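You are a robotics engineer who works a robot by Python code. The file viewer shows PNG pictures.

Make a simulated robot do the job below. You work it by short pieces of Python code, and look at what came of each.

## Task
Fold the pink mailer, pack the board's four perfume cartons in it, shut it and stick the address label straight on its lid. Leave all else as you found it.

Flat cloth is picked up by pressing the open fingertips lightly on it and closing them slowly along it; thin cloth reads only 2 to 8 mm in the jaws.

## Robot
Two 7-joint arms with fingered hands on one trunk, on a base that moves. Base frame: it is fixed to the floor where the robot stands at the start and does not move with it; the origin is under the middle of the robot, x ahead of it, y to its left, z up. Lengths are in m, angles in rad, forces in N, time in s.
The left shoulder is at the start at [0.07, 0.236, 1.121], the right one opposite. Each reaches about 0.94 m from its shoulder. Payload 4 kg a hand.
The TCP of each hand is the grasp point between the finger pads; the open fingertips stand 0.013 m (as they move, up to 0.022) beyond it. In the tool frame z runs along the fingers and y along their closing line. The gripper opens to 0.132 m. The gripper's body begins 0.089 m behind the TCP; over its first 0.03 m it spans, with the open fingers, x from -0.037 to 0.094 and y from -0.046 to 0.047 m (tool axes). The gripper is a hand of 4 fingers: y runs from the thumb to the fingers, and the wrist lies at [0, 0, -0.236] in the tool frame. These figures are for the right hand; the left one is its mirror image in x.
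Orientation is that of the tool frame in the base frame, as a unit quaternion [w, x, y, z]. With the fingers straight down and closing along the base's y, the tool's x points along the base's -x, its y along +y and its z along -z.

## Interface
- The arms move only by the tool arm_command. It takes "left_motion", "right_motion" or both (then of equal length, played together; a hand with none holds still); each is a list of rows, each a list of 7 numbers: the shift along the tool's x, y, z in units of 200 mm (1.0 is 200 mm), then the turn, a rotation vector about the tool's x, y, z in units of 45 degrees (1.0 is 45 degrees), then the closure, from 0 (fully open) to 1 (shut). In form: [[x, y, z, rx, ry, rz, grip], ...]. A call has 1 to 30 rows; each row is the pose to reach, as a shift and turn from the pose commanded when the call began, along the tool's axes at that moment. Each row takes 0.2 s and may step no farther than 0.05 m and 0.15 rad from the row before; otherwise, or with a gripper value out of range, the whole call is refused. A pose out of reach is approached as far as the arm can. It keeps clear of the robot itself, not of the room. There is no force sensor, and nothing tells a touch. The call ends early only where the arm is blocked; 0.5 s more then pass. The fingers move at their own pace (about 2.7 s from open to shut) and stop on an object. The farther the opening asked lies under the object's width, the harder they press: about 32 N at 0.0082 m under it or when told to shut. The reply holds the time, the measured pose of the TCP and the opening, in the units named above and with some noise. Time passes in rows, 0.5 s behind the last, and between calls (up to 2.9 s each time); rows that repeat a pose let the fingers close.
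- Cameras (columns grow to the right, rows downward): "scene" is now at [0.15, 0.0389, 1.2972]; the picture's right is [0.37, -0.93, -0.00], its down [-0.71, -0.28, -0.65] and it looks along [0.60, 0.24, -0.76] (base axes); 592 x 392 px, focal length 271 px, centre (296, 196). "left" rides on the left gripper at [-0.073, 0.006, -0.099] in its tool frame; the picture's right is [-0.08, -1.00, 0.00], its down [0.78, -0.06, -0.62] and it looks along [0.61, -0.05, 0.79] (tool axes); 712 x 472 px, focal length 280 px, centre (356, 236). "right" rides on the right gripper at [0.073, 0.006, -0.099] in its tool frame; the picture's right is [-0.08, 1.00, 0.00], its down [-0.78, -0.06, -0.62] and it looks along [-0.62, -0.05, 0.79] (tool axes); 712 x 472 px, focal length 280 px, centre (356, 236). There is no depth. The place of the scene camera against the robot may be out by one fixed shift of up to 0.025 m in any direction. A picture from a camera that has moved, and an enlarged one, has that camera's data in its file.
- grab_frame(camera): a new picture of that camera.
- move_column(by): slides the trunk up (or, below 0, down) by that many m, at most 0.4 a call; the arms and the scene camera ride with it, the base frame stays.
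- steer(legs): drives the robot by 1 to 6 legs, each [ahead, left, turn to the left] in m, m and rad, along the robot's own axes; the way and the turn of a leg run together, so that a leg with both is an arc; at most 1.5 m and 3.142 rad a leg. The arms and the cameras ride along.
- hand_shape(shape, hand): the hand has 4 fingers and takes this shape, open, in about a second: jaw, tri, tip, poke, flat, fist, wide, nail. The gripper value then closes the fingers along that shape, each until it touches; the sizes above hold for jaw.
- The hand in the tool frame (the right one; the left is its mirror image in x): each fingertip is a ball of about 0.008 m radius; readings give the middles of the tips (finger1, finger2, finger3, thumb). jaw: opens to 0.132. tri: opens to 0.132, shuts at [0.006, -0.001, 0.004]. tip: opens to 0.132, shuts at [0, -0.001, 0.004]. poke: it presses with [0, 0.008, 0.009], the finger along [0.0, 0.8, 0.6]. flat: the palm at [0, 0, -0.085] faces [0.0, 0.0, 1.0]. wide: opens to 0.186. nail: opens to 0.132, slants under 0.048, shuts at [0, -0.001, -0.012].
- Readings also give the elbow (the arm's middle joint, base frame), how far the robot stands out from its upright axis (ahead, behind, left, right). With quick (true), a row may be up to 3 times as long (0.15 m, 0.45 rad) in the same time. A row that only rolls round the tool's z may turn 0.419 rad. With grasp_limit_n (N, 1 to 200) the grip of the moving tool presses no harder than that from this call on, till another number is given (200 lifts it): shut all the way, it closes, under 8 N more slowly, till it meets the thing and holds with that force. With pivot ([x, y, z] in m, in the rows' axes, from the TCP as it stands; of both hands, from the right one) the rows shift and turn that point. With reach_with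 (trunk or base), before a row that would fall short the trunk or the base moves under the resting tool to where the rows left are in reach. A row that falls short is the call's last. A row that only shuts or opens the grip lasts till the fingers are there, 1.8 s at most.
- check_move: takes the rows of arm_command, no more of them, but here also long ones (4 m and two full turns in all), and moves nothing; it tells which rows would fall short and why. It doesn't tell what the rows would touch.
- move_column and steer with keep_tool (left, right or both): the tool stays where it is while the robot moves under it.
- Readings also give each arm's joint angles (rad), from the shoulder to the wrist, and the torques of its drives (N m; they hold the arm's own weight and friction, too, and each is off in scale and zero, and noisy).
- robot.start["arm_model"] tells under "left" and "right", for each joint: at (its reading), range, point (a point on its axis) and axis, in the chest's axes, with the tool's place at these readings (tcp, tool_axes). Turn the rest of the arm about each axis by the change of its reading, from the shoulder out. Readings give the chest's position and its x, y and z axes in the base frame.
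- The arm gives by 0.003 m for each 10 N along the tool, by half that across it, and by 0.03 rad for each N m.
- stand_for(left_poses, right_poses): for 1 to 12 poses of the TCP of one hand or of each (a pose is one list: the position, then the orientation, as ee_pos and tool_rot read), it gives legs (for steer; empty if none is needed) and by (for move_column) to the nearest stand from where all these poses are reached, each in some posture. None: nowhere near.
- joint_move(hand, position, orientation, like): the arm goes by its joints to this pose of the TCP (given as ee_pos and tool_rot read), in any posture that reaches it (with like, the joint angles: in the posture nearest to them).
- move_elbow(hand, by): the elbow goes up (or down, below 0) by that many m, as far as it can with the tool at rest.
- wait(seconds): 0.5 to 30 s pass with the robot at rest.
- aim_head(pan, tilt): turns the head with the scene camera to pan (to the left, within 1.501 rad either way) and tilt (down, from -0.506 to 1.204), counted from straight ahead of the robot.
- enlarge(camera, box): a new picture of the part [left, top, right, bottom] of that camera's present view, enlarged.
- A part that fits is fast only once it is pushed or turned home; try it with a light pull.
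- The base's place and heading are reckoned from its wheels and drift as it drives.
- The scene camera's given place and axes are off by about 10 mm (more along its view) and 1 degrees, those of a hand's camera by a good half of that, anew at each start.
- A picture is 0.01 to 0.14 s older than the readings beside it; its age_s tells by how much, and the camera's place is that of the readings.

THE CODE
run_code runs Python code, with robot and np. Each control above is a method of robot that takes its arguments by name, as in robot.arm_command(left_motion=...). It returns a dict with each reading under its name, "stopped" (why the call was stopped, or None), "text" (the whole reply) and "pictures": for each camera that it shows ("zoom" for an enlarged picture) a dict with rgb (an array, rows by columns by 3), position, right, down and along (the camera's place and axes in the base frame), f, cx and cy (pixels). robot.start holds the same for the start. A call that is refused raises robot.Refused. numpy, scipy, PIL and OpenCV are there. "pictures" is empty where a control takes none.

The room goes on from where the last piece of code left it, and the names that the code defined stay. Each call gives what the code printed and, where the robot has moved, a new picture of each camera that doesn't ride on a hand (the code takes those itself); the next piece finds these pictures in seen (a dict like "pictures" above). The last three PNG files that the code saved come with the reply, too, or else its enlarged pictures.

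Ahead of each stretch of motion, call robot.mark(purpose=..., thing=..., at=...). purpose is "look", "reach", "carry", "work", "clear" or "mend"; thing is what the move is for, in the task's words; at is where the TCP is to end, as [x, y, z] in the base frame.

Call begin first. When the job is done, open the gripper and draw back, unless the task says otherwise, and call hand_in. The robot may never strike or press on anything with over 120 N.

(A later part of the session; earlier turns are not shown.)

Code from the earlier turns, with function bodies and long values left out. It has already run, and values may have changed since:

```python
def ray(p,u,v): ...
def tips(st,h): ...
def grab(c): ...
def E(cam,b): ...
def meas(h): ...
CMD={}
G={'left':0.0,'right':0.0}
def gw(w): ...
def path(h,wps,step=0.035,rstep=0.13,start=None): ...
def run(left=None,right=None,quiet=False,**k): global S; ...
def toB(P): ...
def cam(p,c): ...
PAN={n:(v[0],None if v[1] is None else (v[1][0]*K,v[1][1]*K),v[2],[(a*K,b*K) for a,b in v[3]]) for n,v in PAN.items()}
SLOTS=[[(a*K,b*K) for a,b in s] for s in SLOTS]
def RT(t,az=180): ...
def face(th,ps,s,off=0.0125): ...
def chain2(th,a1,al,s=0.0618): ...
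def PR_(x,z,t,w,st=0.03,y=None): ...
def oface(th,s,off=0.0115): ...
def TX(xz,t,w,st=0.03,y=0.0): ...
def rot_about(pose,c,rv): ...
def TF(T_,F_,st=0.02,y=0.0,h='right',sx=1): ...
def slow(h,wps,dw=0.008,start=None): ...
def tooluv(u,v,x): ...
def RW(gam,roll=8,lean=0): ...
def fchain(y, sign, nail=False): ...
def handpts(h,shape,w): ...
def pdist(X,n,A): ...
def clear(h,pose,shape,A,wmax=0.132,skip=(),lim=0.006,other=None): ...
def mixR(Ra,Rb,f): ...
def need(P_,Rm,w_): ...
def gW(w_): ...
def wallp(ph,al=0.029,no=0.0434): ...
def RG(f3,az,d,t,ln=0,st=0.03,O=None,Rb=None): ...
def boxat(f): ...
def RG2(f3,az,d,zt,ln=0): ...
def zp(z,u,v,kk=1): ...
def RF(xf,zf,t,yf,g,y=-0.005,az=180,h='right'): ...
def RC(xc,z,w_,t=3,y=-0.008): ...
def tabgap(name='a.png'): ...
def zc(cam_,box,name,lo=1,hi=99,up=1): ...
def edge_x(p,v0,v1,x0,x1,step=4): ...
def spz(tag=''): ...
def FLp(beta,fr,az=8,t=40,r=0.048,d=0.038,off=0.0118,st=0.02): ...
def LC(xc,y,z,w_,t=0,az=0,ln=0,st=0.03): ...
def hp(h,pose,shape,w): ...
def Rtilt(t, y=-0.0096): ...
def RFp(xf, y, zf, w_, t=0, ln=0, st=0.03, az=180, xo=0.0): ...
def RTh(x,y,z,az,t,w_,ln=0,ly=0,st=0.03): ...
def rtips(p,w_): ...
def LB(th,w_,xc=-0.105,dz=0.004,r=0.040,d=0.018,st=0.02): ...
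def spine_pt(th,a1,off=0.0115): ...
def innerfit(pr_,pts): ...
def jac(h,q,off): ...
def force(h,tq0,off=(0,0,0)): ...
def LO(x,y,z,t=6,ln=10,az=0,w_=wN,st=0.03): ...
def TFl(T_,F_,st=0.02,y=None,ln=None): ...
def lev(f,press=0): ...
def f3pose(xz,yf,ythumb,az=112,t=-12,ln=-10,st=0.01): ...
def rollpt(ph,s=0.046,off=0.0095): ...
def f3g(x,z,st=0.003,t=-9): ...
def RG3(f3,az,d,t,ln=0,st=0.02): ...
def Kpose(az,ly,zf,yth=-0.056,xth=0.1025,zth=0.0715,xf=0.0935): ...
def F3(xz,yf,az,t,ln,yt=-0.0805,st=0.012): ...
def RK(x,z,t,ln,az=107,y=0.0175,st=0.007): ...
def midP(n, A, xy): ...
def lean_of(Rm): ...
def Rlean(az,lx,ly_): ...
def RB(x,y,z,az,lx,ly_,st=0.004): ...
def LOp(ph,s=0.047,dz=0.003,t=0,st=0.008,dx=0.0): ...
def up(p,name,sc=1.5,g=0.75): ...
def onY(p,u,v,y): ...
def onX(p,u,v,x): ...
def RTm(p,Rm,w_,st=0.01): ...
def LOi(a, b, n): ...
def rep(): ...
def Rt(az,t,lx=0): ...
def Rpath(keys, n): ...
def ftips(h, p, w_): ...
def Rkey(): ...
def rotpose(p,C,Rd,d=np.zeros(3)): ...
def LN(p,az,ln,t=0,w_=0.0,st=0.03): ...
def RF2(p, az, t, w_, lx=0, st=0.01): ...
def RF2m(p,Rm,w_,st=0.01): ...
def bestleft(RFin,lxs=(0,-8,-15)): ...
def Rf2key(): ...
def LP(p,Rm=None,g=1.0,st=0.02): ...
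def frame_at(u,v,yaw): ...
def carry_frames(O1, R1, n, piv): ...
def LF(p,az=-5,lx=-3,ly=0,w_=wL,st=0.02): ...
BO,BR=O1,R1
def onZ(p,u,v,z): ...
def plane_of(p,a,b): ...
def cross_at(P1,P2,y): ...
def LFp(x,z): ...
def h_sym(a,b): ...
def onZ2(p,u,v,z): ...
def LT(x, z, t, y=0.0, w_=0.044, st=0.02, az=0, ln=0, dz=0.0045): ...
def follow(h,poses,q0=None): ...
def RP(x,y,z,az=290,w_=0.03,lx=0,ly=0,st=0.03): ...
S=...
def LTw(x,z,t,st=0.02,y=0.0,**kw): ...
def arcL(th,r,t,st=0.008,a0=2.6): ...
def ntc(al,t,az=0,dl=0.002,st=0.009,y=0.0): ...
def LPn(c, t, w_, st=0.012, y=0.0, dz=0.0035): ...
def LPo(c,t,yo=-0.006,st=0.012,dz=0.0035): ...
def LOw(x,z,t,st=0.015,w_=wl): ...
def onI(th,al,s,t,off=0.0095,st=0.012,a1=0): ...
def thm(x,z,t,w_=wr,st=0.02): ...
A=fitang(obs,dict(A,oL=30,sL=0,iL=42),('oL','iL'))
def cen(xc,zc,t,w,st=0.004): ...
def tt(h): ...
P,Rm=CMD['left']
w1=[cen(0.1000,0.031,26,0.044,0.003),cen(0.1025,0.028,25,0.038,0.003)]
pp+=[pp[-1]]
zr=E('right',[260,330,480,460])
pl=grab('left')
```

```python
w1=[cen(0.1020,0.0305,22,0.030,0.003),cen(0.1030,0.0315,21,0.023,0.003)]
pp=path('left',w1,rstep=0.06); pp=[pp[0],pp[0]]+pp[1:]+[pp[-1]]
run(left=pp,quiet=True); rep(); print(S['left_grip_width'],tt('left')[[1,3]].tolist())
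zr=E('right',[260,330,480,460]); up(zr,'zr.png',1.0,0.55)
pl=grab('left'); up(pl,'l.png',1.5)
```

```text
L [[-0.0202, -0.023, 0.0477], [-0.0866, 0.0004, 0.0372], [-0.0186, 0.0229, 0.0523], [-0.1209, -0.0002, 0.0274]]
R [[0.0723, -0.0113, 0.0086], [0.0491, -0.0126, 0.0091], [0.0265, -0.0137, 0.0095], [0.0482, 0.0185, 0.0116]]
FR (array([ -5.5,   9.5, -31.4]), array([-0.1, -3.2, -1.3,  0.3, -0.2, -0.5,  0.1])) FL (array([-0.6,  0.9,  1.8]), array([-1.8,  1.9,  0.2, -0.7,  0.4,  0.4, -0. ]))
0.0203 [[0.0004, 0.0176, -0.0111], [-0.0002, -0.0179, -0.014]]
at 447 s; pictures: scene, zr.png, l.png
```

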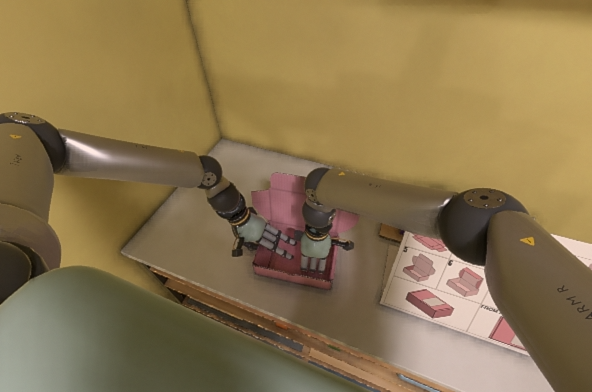

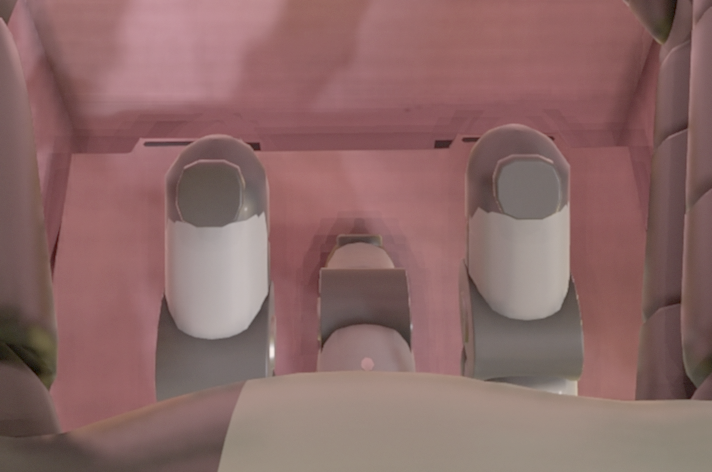

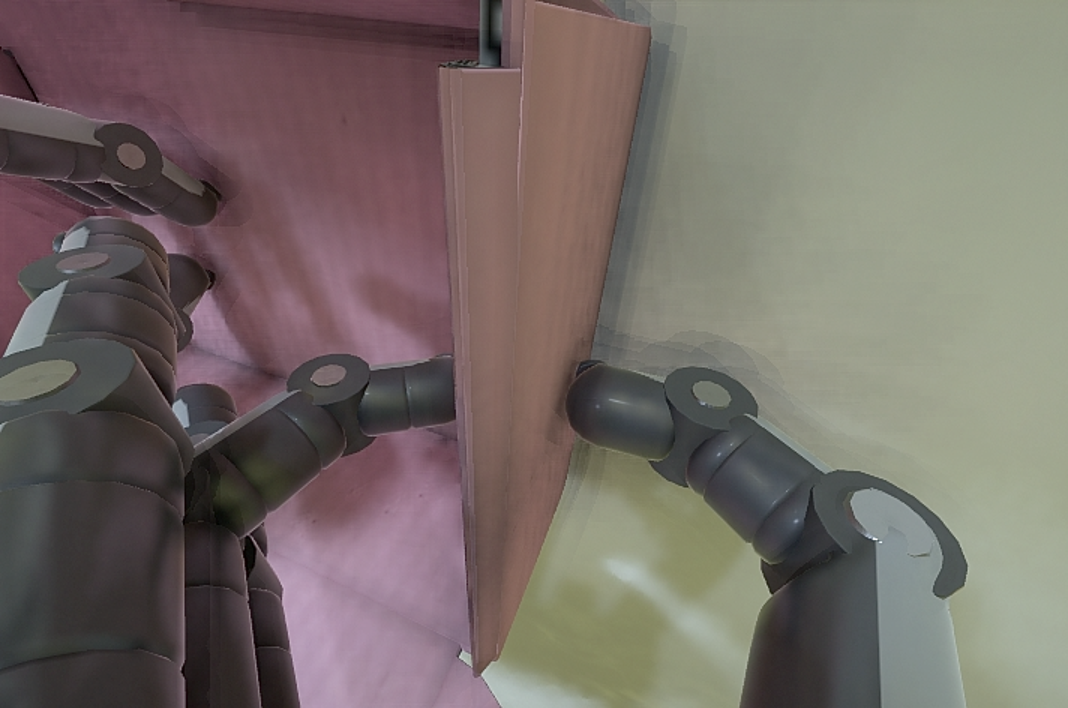

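```python
a=cen(0.1050,0.0305,20,0.016,0.003); b=cen(0.1068,0.029,20,0.012,0.003)
pp=[(a[0],a[1],gw(0.014)),(b[0],b[1],gw(0.006)),(b[0],b[1],1.0),(b[0],b[1],1.0)]
run(left=pp,quiet=True,grasp_limit_n=22); rep(); print(S['left_grip_width'],tt('left')[[1,3]].tolist())
zr=E('right',[280,340,460,440]); up(zr,'zr.png',1.5,0.55)
pl=grab('left'); up(pl,'l.png',1.5)
zl=E('left',[270,0,390,80]); up(zl,'zl.png',1.0,0.6)
```

```text
L [[-0.0214, -0.0225, 0.0447], [-0.0879, 0.0003, 0.034], [-0.0208, 0.0228, 0.0425], [-0.1199, 0.0005, 0.0262]]
R [[0.0722, -0.0112, 0.0086], [0.049, -0.0125, 0.0091], [0.0264, -0.0137, 0.0095], [0.0481, 0.0185, 0.0116]]
FR (array([ -4.9,   8.7, -29.1]), array([-0.2, -2.8, -1.3,  0.7, -0.2, -0.5,  0.1])) FL (array([-2.6, -0.2, -0.5]), array([-1.2,  1.5, -0.1, -0.8,  0.4,  0.4,  0. ]))
0.0168 [[-0.0003, 0.0177, -0.0111], [-0.0, -0.0151, -0.0143]]
at 449 s; pictures: scene, zr.png, l.png, zl.png
```

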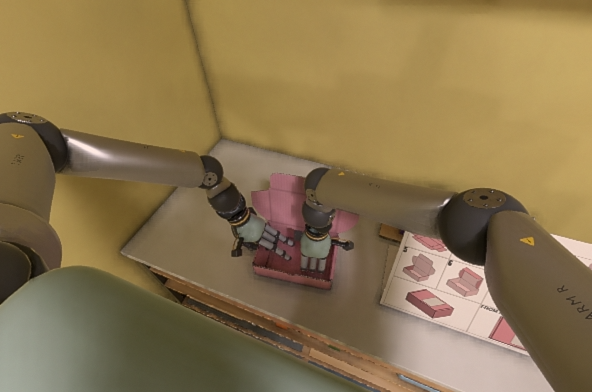

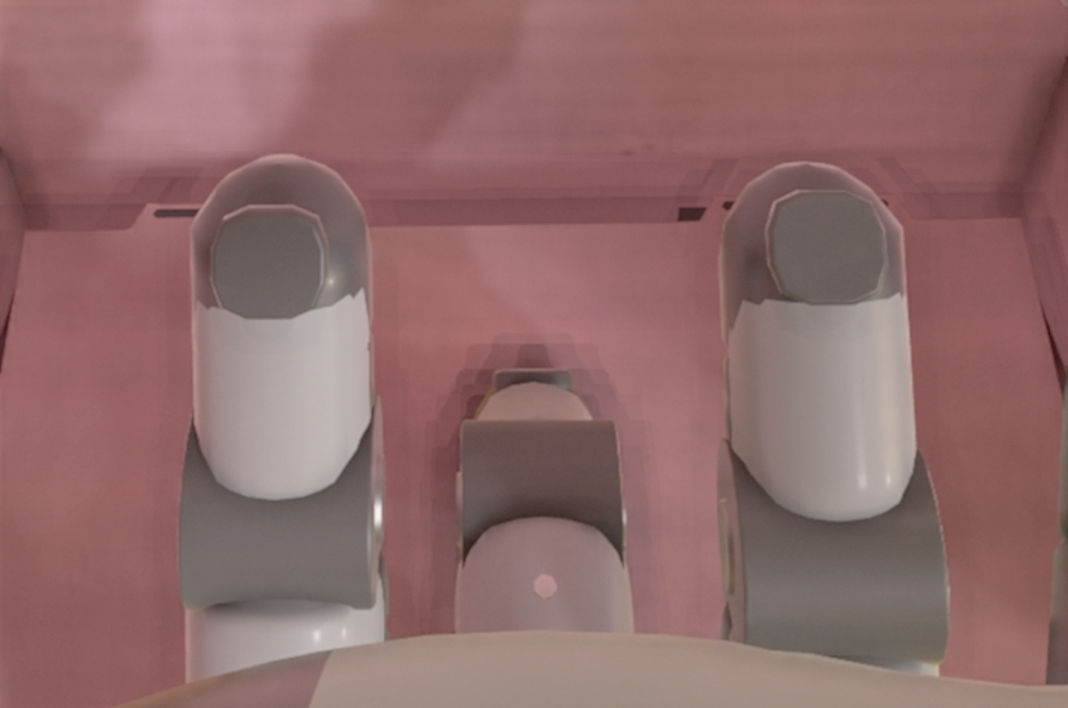

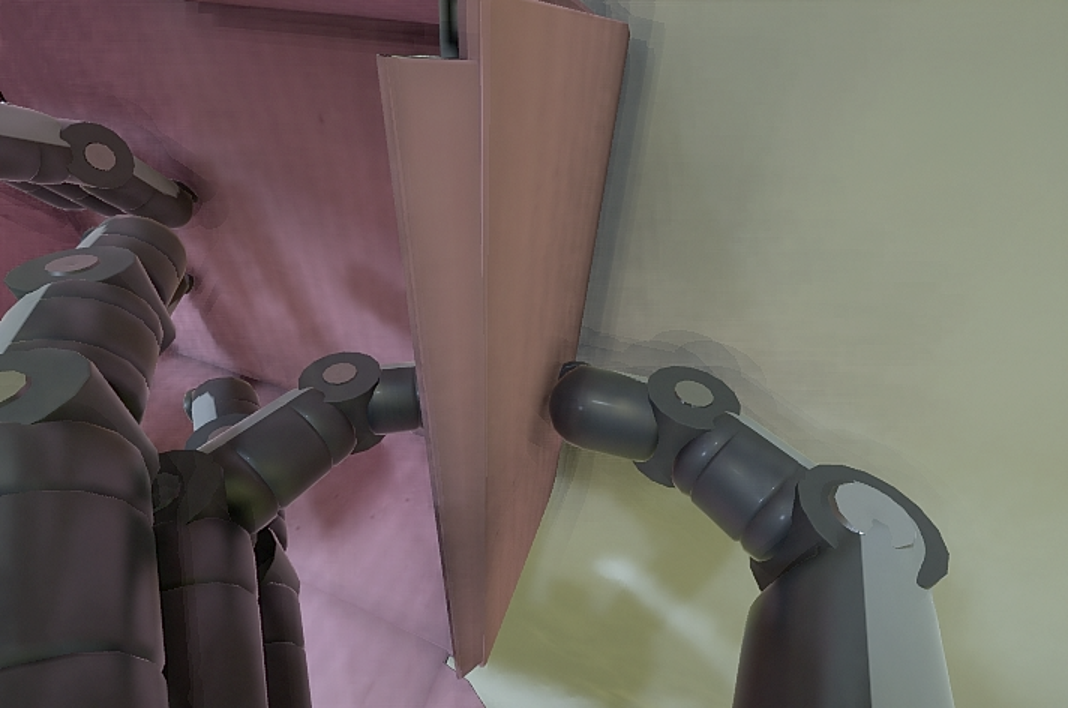

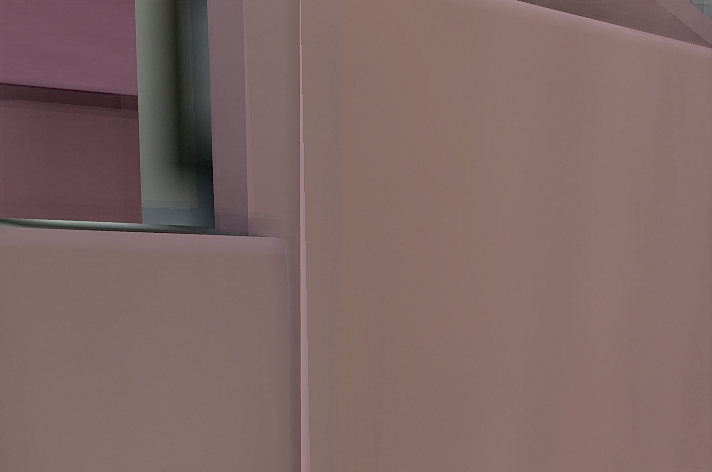

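```python
cz=cam(zr,'r')
for nm,(u,v) in dict(tab=(150,204),tab2=(716,200),edge=(520,224),slot_in=(690,208)).items():
    print(nm,[np.round(onZ(cz,u/1.5,v/1.5,z),4).tolist() for z in (0.0,0.002,0.004)])
b=cen(0.1072,0.029,20,0.012,0.003)
run(left=[(b[0],b[1],1.0)]*4,quiet=True,grasp_limit_n=34); rep(); print(S['left_grip_width'],tt('left')[[1,3]].tolist())
zr=E('right',[280,340,460,440]); up(zr,'zr.png',1.5,0.55)
pl=grab('left'); up(pl,'l.png',1.5)
```

```text
tab [[-0.1015, 0.0544, 0.0], [-0.0976, 0.0536, 0.002], [-0.0938, 0.0528, 0.004]]
tab2 [[-0.1014, -0.0231, 0.0], [-0.0976, -0.0226, 0.002], [-0.0937, -0.0221, 0.004]]
edge [[-0.1077, 0.0036, -0.0], [-0.1037, 0.0037, 0.002], [-0.0997, 0.0038, 0.004]]
slot_in [[-0.1036, -0.0197, 0.0], [-0.0997, -0.0192, 0.002], [-0.0958, -0.0188, 0.004]]
L [[-0.0278, -0.0232, 0.0384], [-0.0919, 0.0004, 0.0331], [-0.0224, 0.0223, 0.0418], [-0.119, -0.0, 0.0258]]
R [[0.0723, -0.0113, 0.0086], [0.0491, -0.0126, 0.0091], [0.0265, -0.0137, 0.0095], [0.0482, 0.0185, 0.0116]]
FR (array([ -5.7,   9.5, -29.8]), array([-0.5, -2.7, -0.7,  0.1, -0.2, -0.4,  0.1])) FL (array([ 1.9, -0.9,  0.6]), array([-1.9,  1.9,  0.3, -1.1,  0.4,  0.5,  0. ]))
0.0123 [[0.0002, 0.0153, -0.0115], [-0.0002, -0.0127, -0.0135]]
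at 451 s; pictures: scene, zr.png, l.png
```

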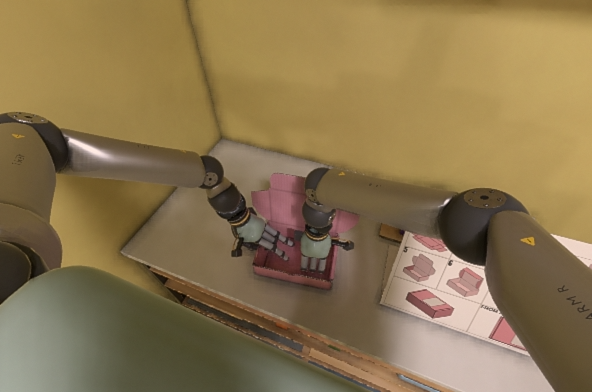

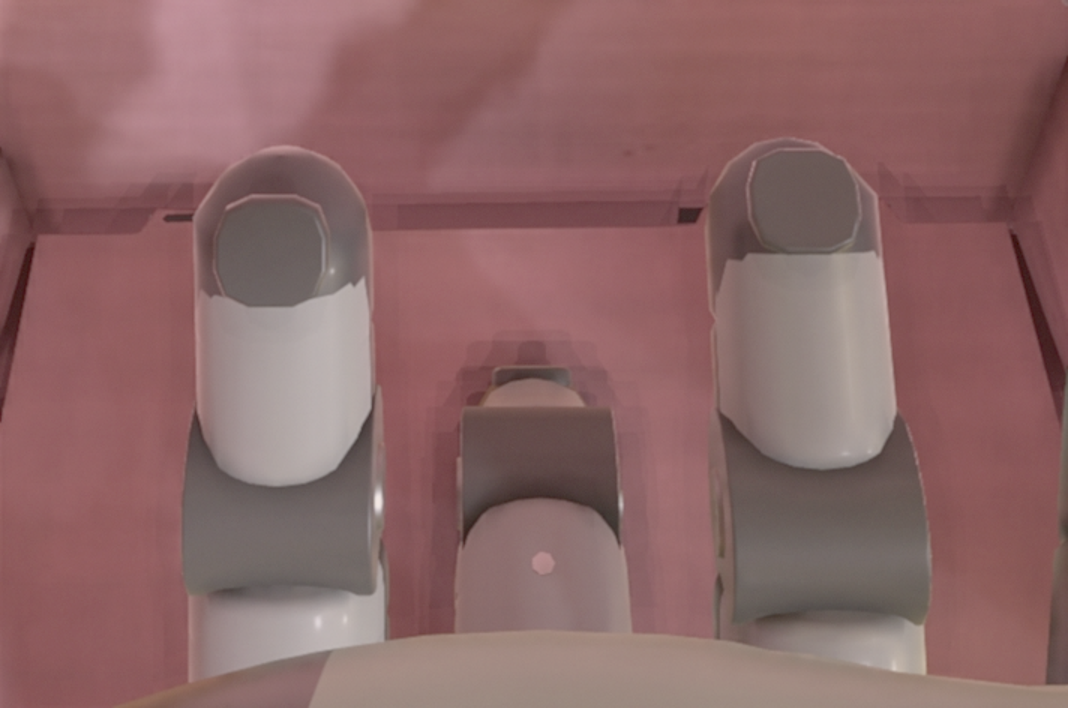

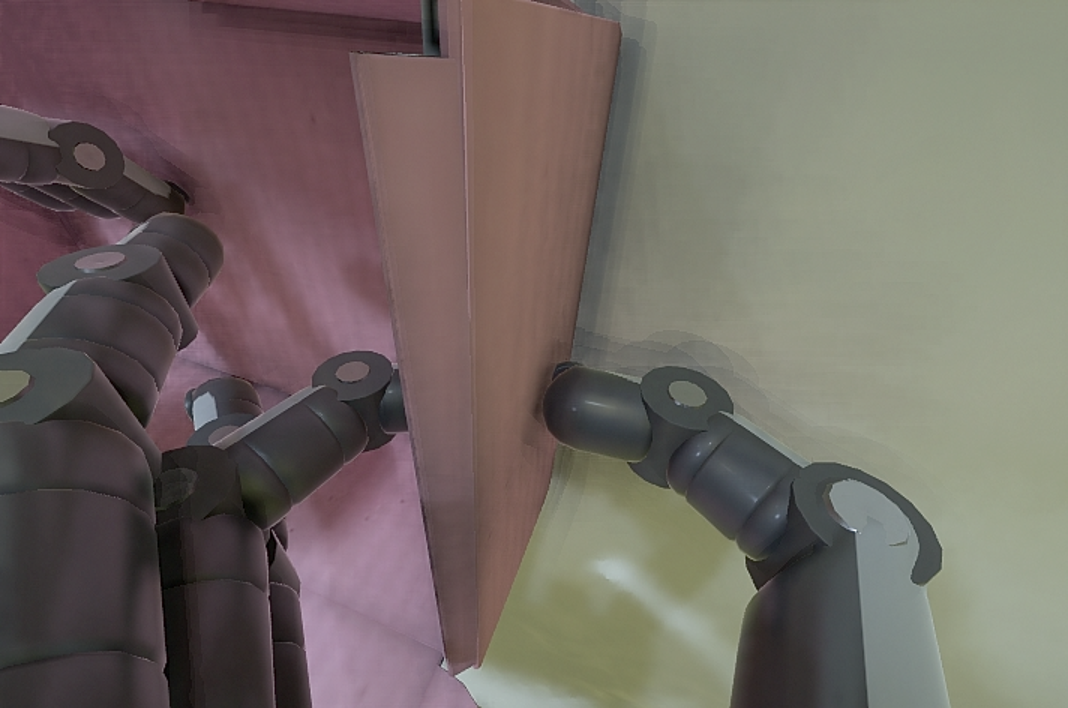

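```python
b=cen(0.1072,0.027,12,0.012,0.003)
print(clear('left',(b[0],b[1],gw(0.012)),'nail',A,skip=list(PAN),other=('right',(CMD['right'][0],CMD['right'][1],G['right']),'jaw',0.132),lim=0.02))
pp=path('left',[(b[0],b[1],1.0,0.003)],rstep=0.035)
run(left=[(CMD['left'][0],CMD['left'][1],1.0)]*2+pp,quiet=True,grasp_limit_n=44); rep(); print(S['left_grip_width'],tt('left')[[1,3]].tolist())
zr=E('right',[280,340,460,440]); up(zr,'zr.png',1.5,0.55)
pl=grab('left'); up(pl,'l.png',1.5)
```

```text
[('table', 'th1', 17)]
L [[-0.027, -0.023, 0.0268], [-0.095, 0.0004, 0.0299], [-0.022, 0.0231, 0.0292], [-0.1191, -0.0002, 0.0268]]
R [[0.0723, -0.0113, 0.0086], [0.0491, -0.0126, 0.0091], [0.0265, -0.0137, 0.0095], [0.0482, 0.0185, 0.0116]]
FR (array([ -5. ,   8.5, -28.4]), array([-0.9, -3. , -0.5,  0.2, -0.2, -0.6,  0.1])) FL (array([ 1.3,  0.5, -3.1]), array([-0.5,  1.3, -0.1, -1.1,  0.3,  0.5,  0.1]))
0.0099 [[0.0003, 0.0116, -0.0118], [-0.0002, -0.0127, -0.0135]]
at 452 s; pictures: scene, zr.png, l.png
```

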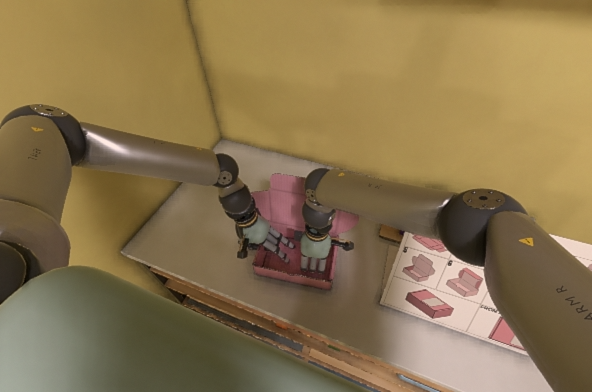

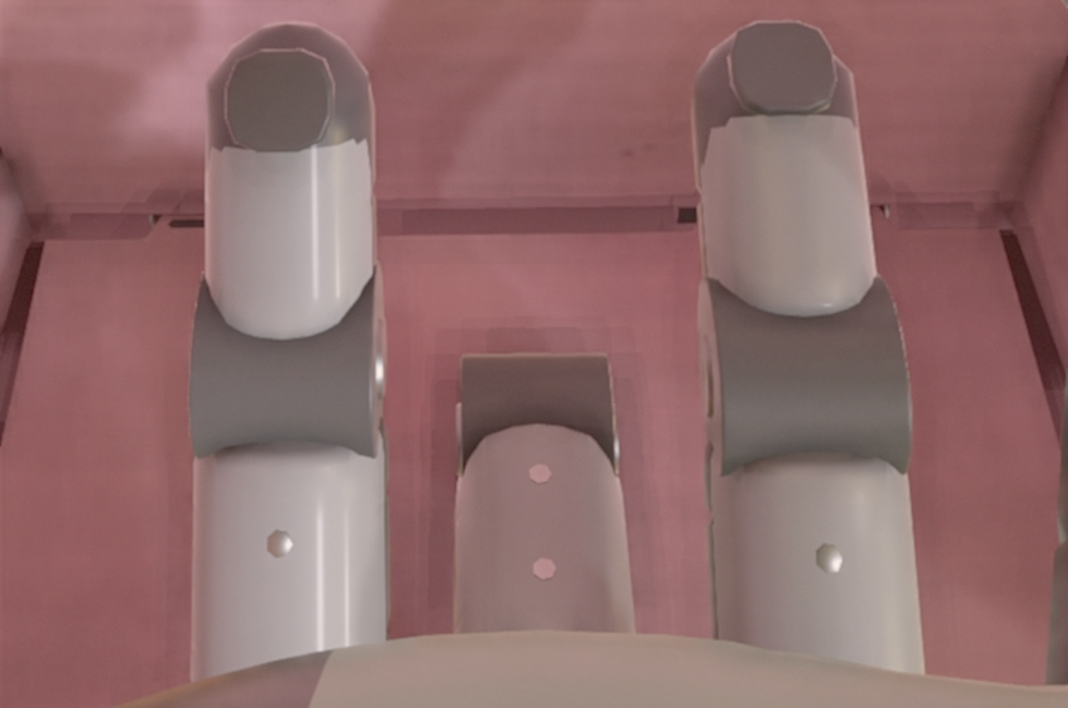

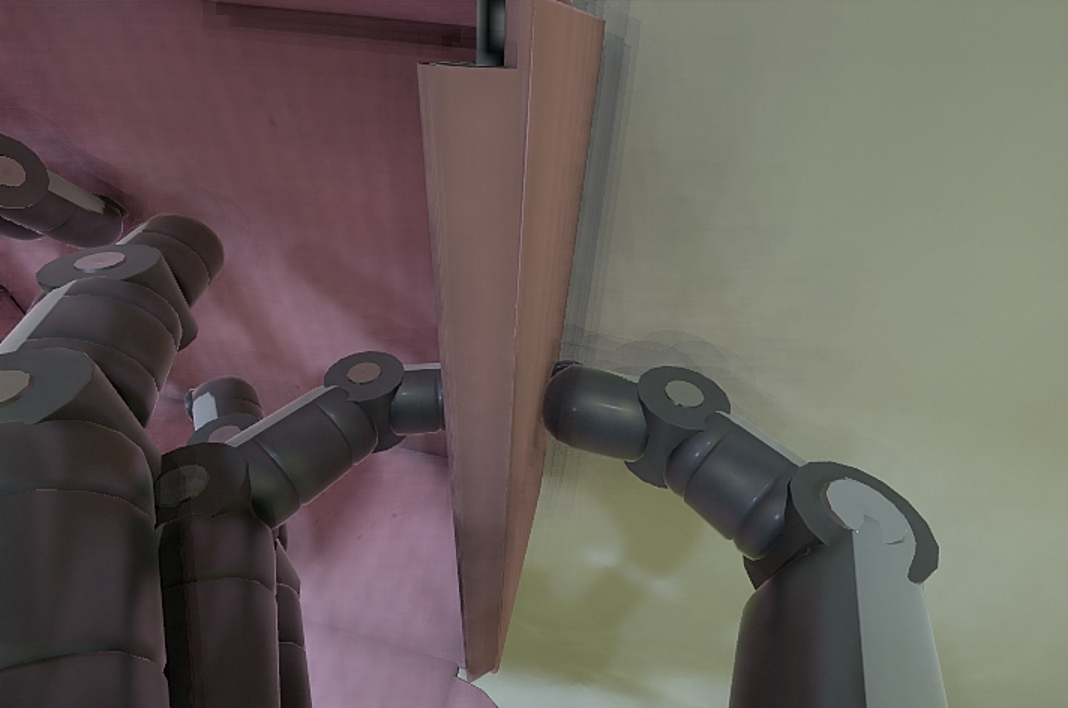

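```python
z1=E('right',[290,362,335,392]); up(z1,'z1.png',1.0,0.55)
z2=E('right',[385,360,445,400]); up(z2,'z2.png',1.0,0.55)
cz=cam(zr,'r')
for nm,(u,v) in dict(edgeB=(100,240),edgeM=(520,234),edgeF=(940,230),mark=(185,223),slot_in=(690,208),slot_out=(690,222)).items():
    print(nm,[np.round(onZ(cz,u/1.5,v/1.5,z),4).tolist() for z in (0.0,0.002,0.003)])
```

```text
edgeB [[-0.1115, 0.0628, 0.0], [-0.1075, 0.0619, 0.002], [-0.1055, 0.0614, 0.003]]
edgeM [[-0.1105, 0.0036, 0.0], [-0.1065, 0.0036, 0.002], [-0.1045, 0.0037, 0.003]]
edgeF [[-0.1102, -0.055, -0.0], [-0.1062, -0.0539, 0.002], [-0.1042, -0.0534, 0.003]]
mark [[-0.1069, 0.0502, 0.0], [-0.1029, 0.0495, 0.002], [-0.1009, 0.0491, 0.003]]
slot_in [[-0.1036, -0.0198, -0.0], [-0.0997, -0.0193, 0.002], [-0.0978, -0.019, 0.003]]
slot_out [[-0.1075, -0.02, -0.0], [-0.1035, -0.0195, 0.002], [-0.1016, -0.0193, 0.003]]
at 452 s; pictures: z1.png, z2.png
```

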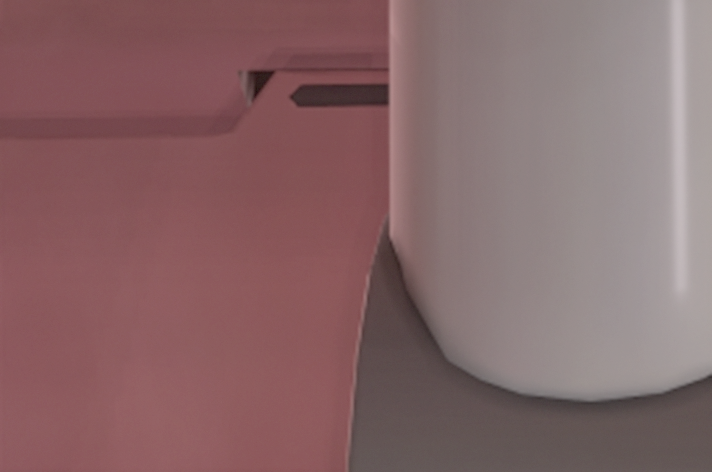

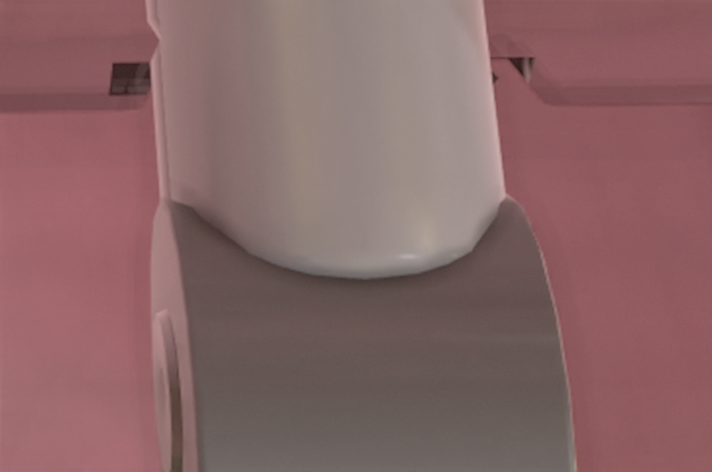

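```python
b=cen(0.1072,0.0175,4,0.012,0.003)
print(clear('left',(b[0]+[0,0,0.008],b[1],gw(0.010)),'nail',A,skip=list(PAN),other=('right',(CMD['right'][0],CMD['right'][1],G['right']),'jaw',0.132),lim=0.02))
b=cen(0.1072,0.018,7,0.012,0.003)
robot.mark(purpose='work',thing='pink mailer left tabs',at=list(map(float,b[0])))
pp=path('left',[(b[0],b[1],1.0,0.003)],rstep=0.035)
run(left=pp,quiet=True); rep(); print(S['left_grip_width'],tt('left')[[1,3]].tolist())
z1=E('right',[290,362,335,392]); up(z1,'z1.png',1.0,0.55)
z2=E('right',[385,360,445,400]); up(z2,'z2.png',1.0,0.55)
pl=grab('left'); up(pl,'l.png',1.5)
```

```text
[('table', 'f1_2', 19)]
L [[-0.028, -0.0231, 0.0168], [-0.0962, 0.0012, 0.0283], [-0.0228, 0.023, 0.0191], [-0.1184, 0.0002, 0.0277]]
R [[0.0723, -0.0114, 0.0085], [0.0491, -0.0127, 0.0091], [0.0266, -0.0138, 0.0095], [0.0482, 0.0184, 0.0116]]
FR (array([ -5.2,   7.3, -28.1]), array([-0.2, -2.7, -1.3,  0.9, -0.2, -0.6,  0.1])) FL (array([  6.2,   2.9, -20.6]), array([-0.4,  1.5,  0. , -0.7,  0.3,  0.3, -0.1]))
0.0119 [[0.0011, 0.0112, -0.0147], [0.0002, -0.0109, -0.0167]]
at 453 s; pictures: scene, z1.png, z2.png, l.png
```

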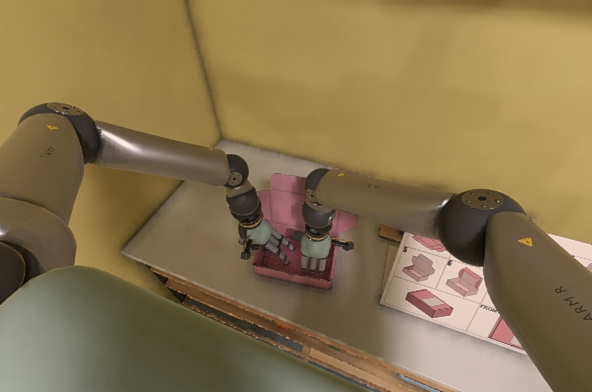

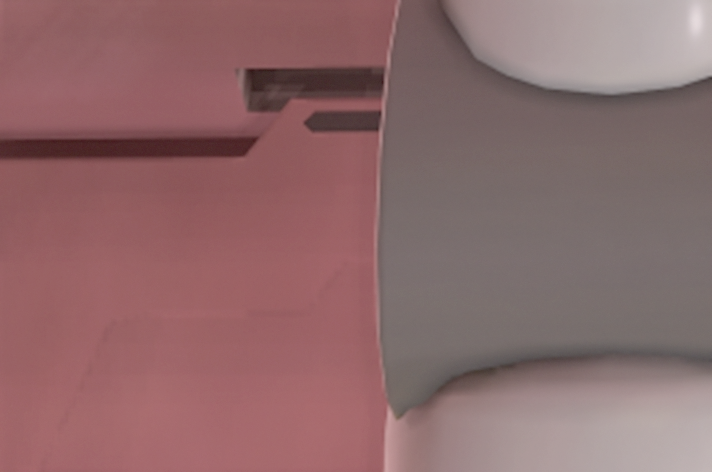

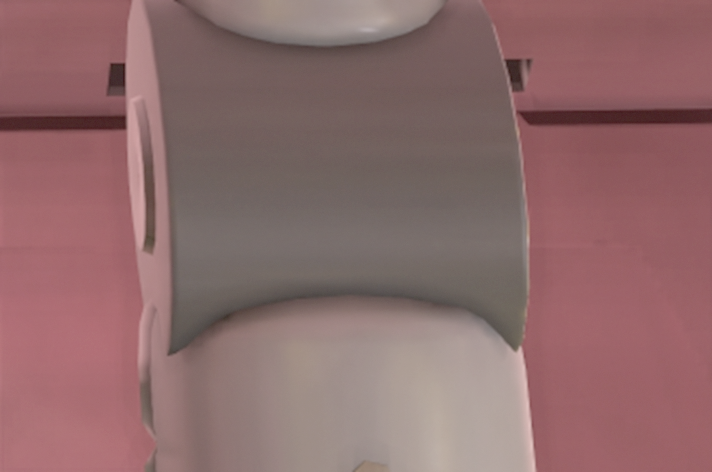

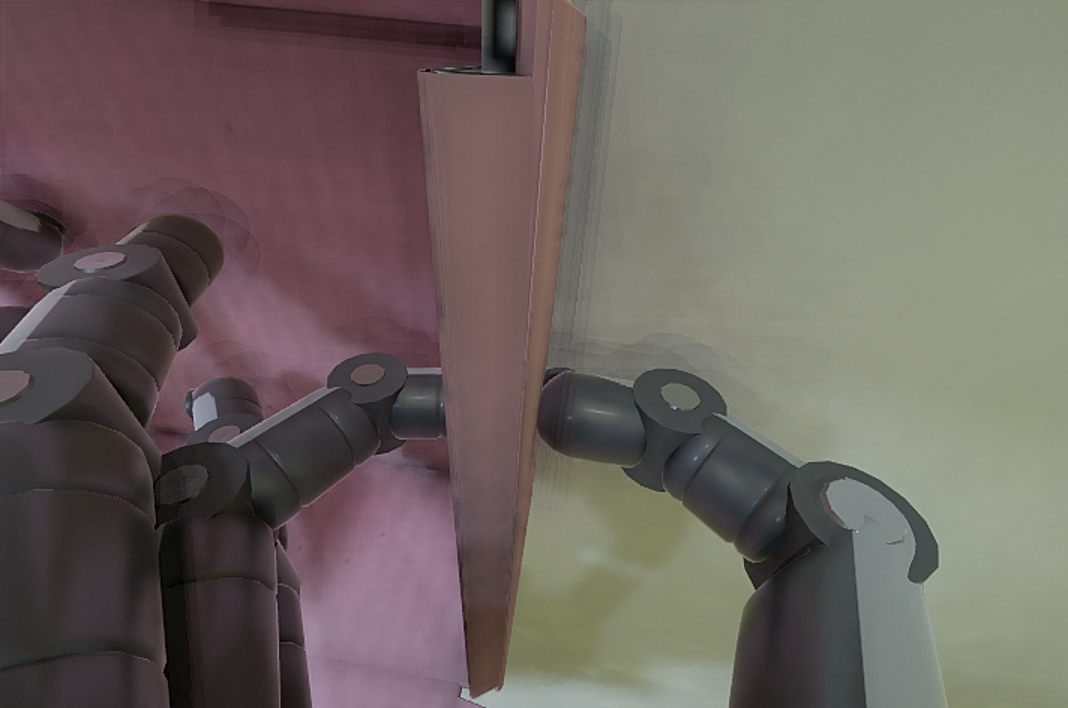

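```python
b=cen(0.1072,0.024,9,0.012,0.003)
pp=path('left',[(b[0],b[1],1.0,0.003)],rstep=0.035)
run(left=pp+[pp[-1]]*2,quiet=True,grasp_limit_n=10); rep(); print(S['left_grip_width'],tt('left')[[1,3]].tolist())
z1=E('right',[290,362,335,392]); up(z1,'z1.png',1.0,0.55)
z2=E('right',[385,360,445,400]); up(z2,'z2.png',1.0,0.55)
pl=grab('left'); up(pl,'l.png',1.5)
```

```text
L [[-0.0271, -0.0227, 0.0193], [-0.0959, 0.0008, 0.0278], [-0.0221, 0.0234, 0.0215], [-0.1184, 0.0004, 0.0261]]
R [[0.0723, -0.0112, 0.0085], [0.0491, -0.0126, 0.0091], [0.0265, -0.0137, 0.0095], [0.0482, 0.0185, 0.0116]]
FR (array([ -4.8,   9. , -30.3]), array([-0.5, -3.1, -0.9,  0.3, -0.2, -0.5,  0.1])) FL (array([ 2. ,  1. , -4.8]), array([-0.6,  1.1,  0.2, -1. ,  0.2,  0.4, -0. ]))
0.011 [[0.0004, 0.011, -0.0142], [0.0001, -0.0115, -0.0159]]
at 455 s; pictures: scene, z1.png, z2.png, l.png
```

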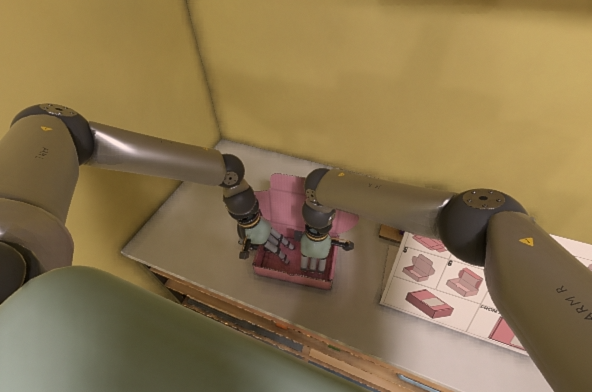

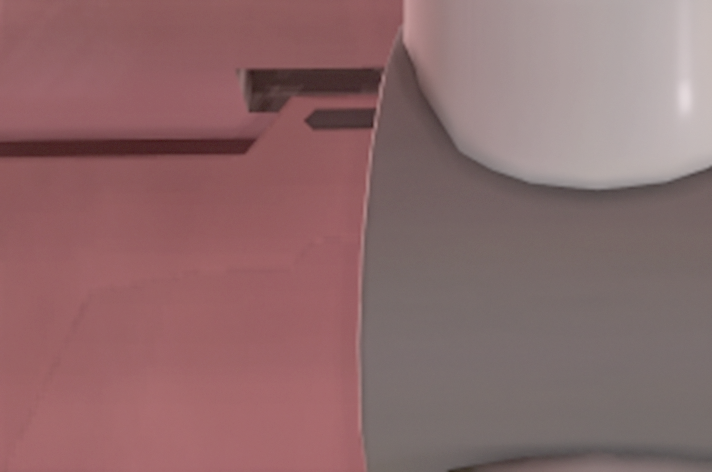

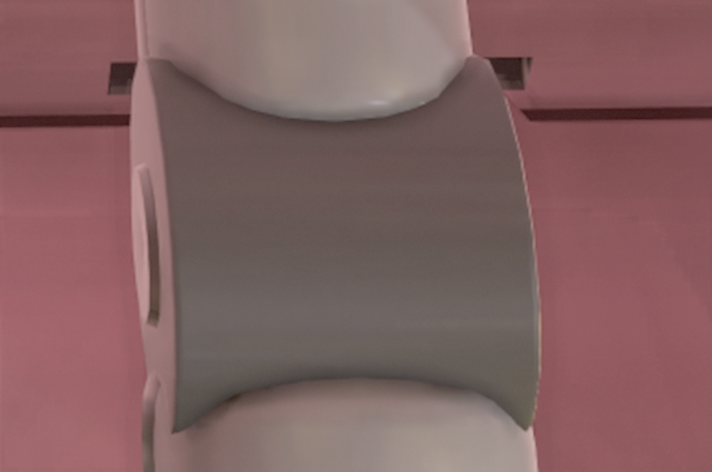

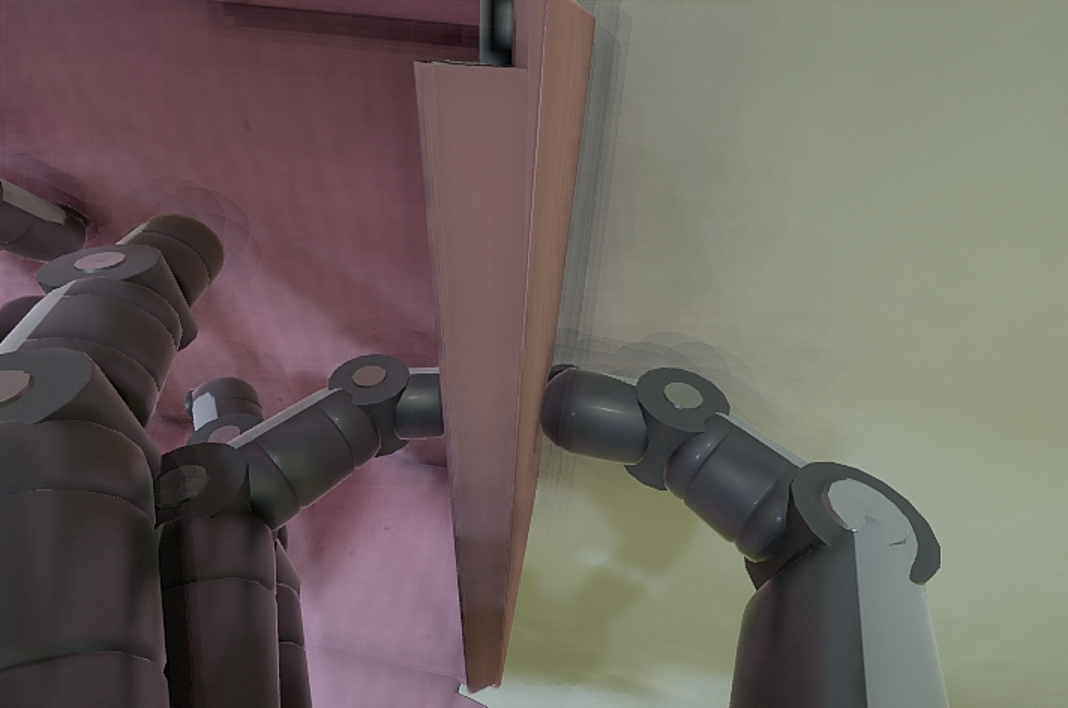

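```python
print(np.round(SLOTS,4).tolist())
c1,c2=cam(z1,'r'),cam(z2,'r')
def pair(p1,p2,W):
    # symmetric pair of points with same X,z and Y-separation W -> X,z
    best=None
    for z in np.arange(-0.006,0.012,0.0001):
        o,d=ray(c1,*p1); o=toB(o); d=BR.T@d; a=o+d*(z-o[2])/d[2]
        o,d=ray(c2,*p2); o=toB(o); d=BR.T@d; b=o+d*(z-o[2])/d[2]
        e=abs(np.linalg.norm(a-b)-W)
        if best is None or e<best[0]: best=(e,z,a,b)
    return np.round(best[2],4),np.round(best[3],4)
a=onZ(c1,238,70,0); b=onZ(c2,532,57,0); print('slot inner ends',a,b,np.linalg.norm(a-b))
a=onZ(c1,247,111,0); b=onZ(c2,525,88,0); print('slot outer ends',a,b,np.linalg.norm(a-b))
for W in (0.0988,0.098,0.0972,0.096): print(W,pair((248,153),(527,119),W))
zr=E('right',[280,340,460,440]); up(zr,'zr.png',1.5,0.55)
```

```text
[[[0.0992, 0.0219], [0.1036, 0.0219], [0.1036, 0.0504], [0.0992, 0.0504]], [[0.0992, -0.0219], [0.1036, -0.0219], [0.1036, -0.0504], [0.0992, -0.0504]], [[-0.0992, 0.0219], [-0.1036, 0.0219], [-0.1036, 0.0504], [-0.0992, 0.0504]], [[-0.0992, -0.0219], [-0.1036, -0.0219], [-0.1036, -0.0504], [-0.0992, -0.0504]]]
slot inner ends [-0.1021  0.0545 -0.    ] [-0.1008 -0.0472  0.    ] 0.10170830841185001
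slot outer ends [-0.1063  0.0546  0.    ] [-0.105  -0.0473 -0.    ] 0.10190829210618732
0.0988 (array([-0.1009,  0.0531,  0.0049]), array([-0.0995, -0.0457,  0.0049]))
0.098 (array([-0.0993,  0.0527,  0.0057]), array([-0.0979, -0.0453,  0.0057]))
0.0972 (array([-0.0975,  0.0524,  0.0066]), array([-0.0961, -0.0449,  0.0066]))
0.096 (array([-0.0946,  0.0518,  0.008 ]), array([-0.0932, -0.0442,  0.008 ]))
at 455 s; pictures: zr.png
```

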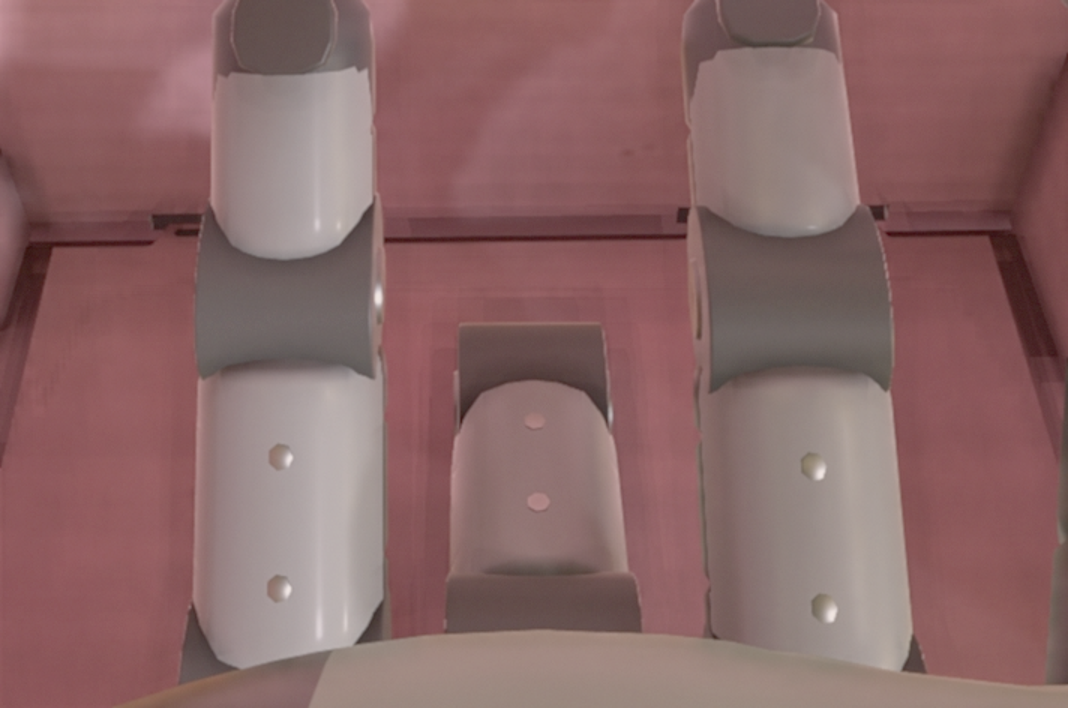

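```python
b=cen(0.1072,0.009,13,0.012,0.003)
pp=path('left',[(b[0],b[1],1.0,0.003)],rstep=0.035)
run(left=pp,quiet=True,grasp_limit_n=10); rep(); print(S['left_grip_width'],tt('left')[[1,3]].tolist())
z1=E('right',[290,362,335,392]); up(z1,'z1.png',1.0,0.55)
z2=E('right',[385,360,445,400]); up(z2,'z2.png',1.0,0.55)
pl=grab('left'); up(pl,'l.png',1.5)
```

```text
L [[-0.0286, -0.021, 0.0122], [-0.0963, 0.0015, 0.0161], [-0.0238, 0.0251, 0.0149], [-0.1201, 0.0019, 0.0135]]
R [[0.0723, -0.0112, 0.0085], [0.0491, -0.0126, 0.0091], [0.0265, -0.0137, 0.0095], [0.0482, 0.0185, 0.0116]]
FR (array([ -5. ,   8.3, -29.6]), array([-0.2, -2.5, -1.2,  0.7, -0.1, -0.5,  0.1])) FL (array([ 4.4,  0.1, -9.5]), array([-1.1,  1.6,  0.3, -1.2,  0.3,  0.5, -0. ]))
0.0104 [[-0.0004, 0.0123, -0.0134], [0.0001, -0.0115, -0.0159]]
at 456 s; pictures: scene, z1.png, z2.png, l.png
```

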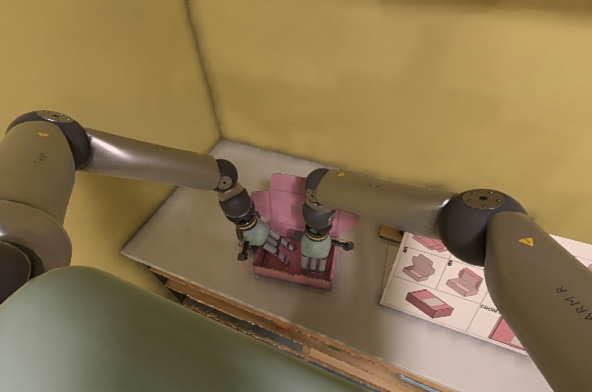

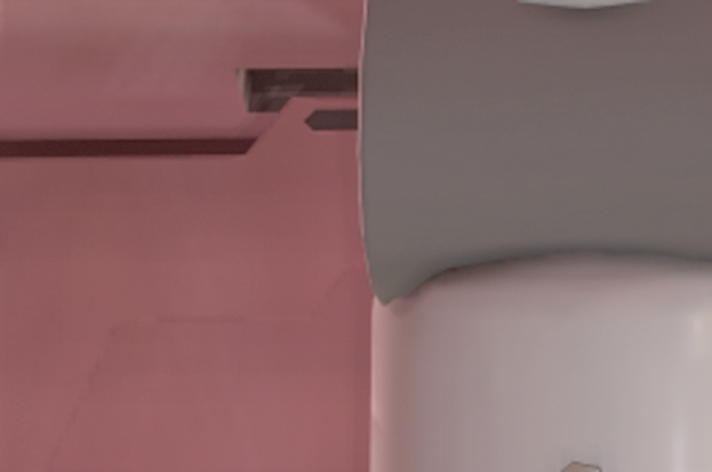

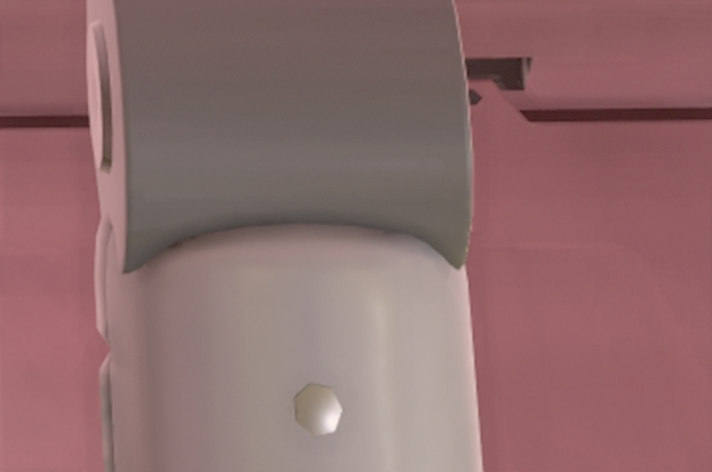

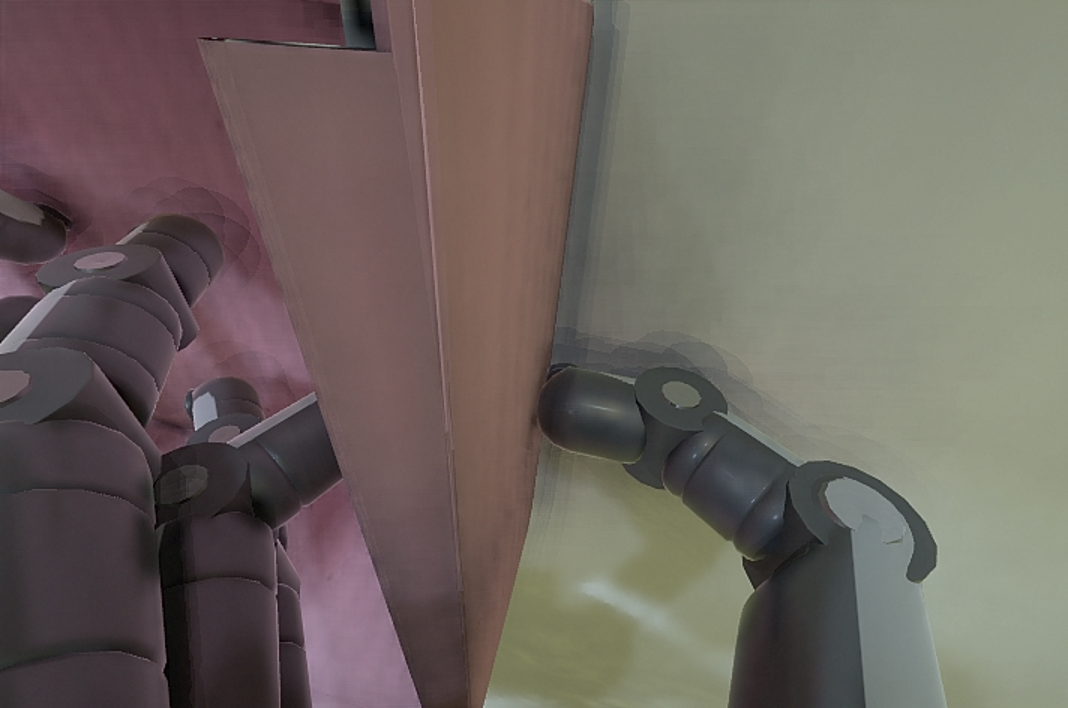

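```python
plA=pl
s1=E('scene',[246,252,276,272]); up(s1,'s1.png',1.3,0.6)
s2=E('scene',[315,268,345,288]); up(s2,'s2.png',1.3,0.6)
zl=E('left',[110,0,310,130]); up(zl,'zl.png',1.3,0.6)
```

```text
at 456 s; pictures: s1.png, s2.png, zl.png
```

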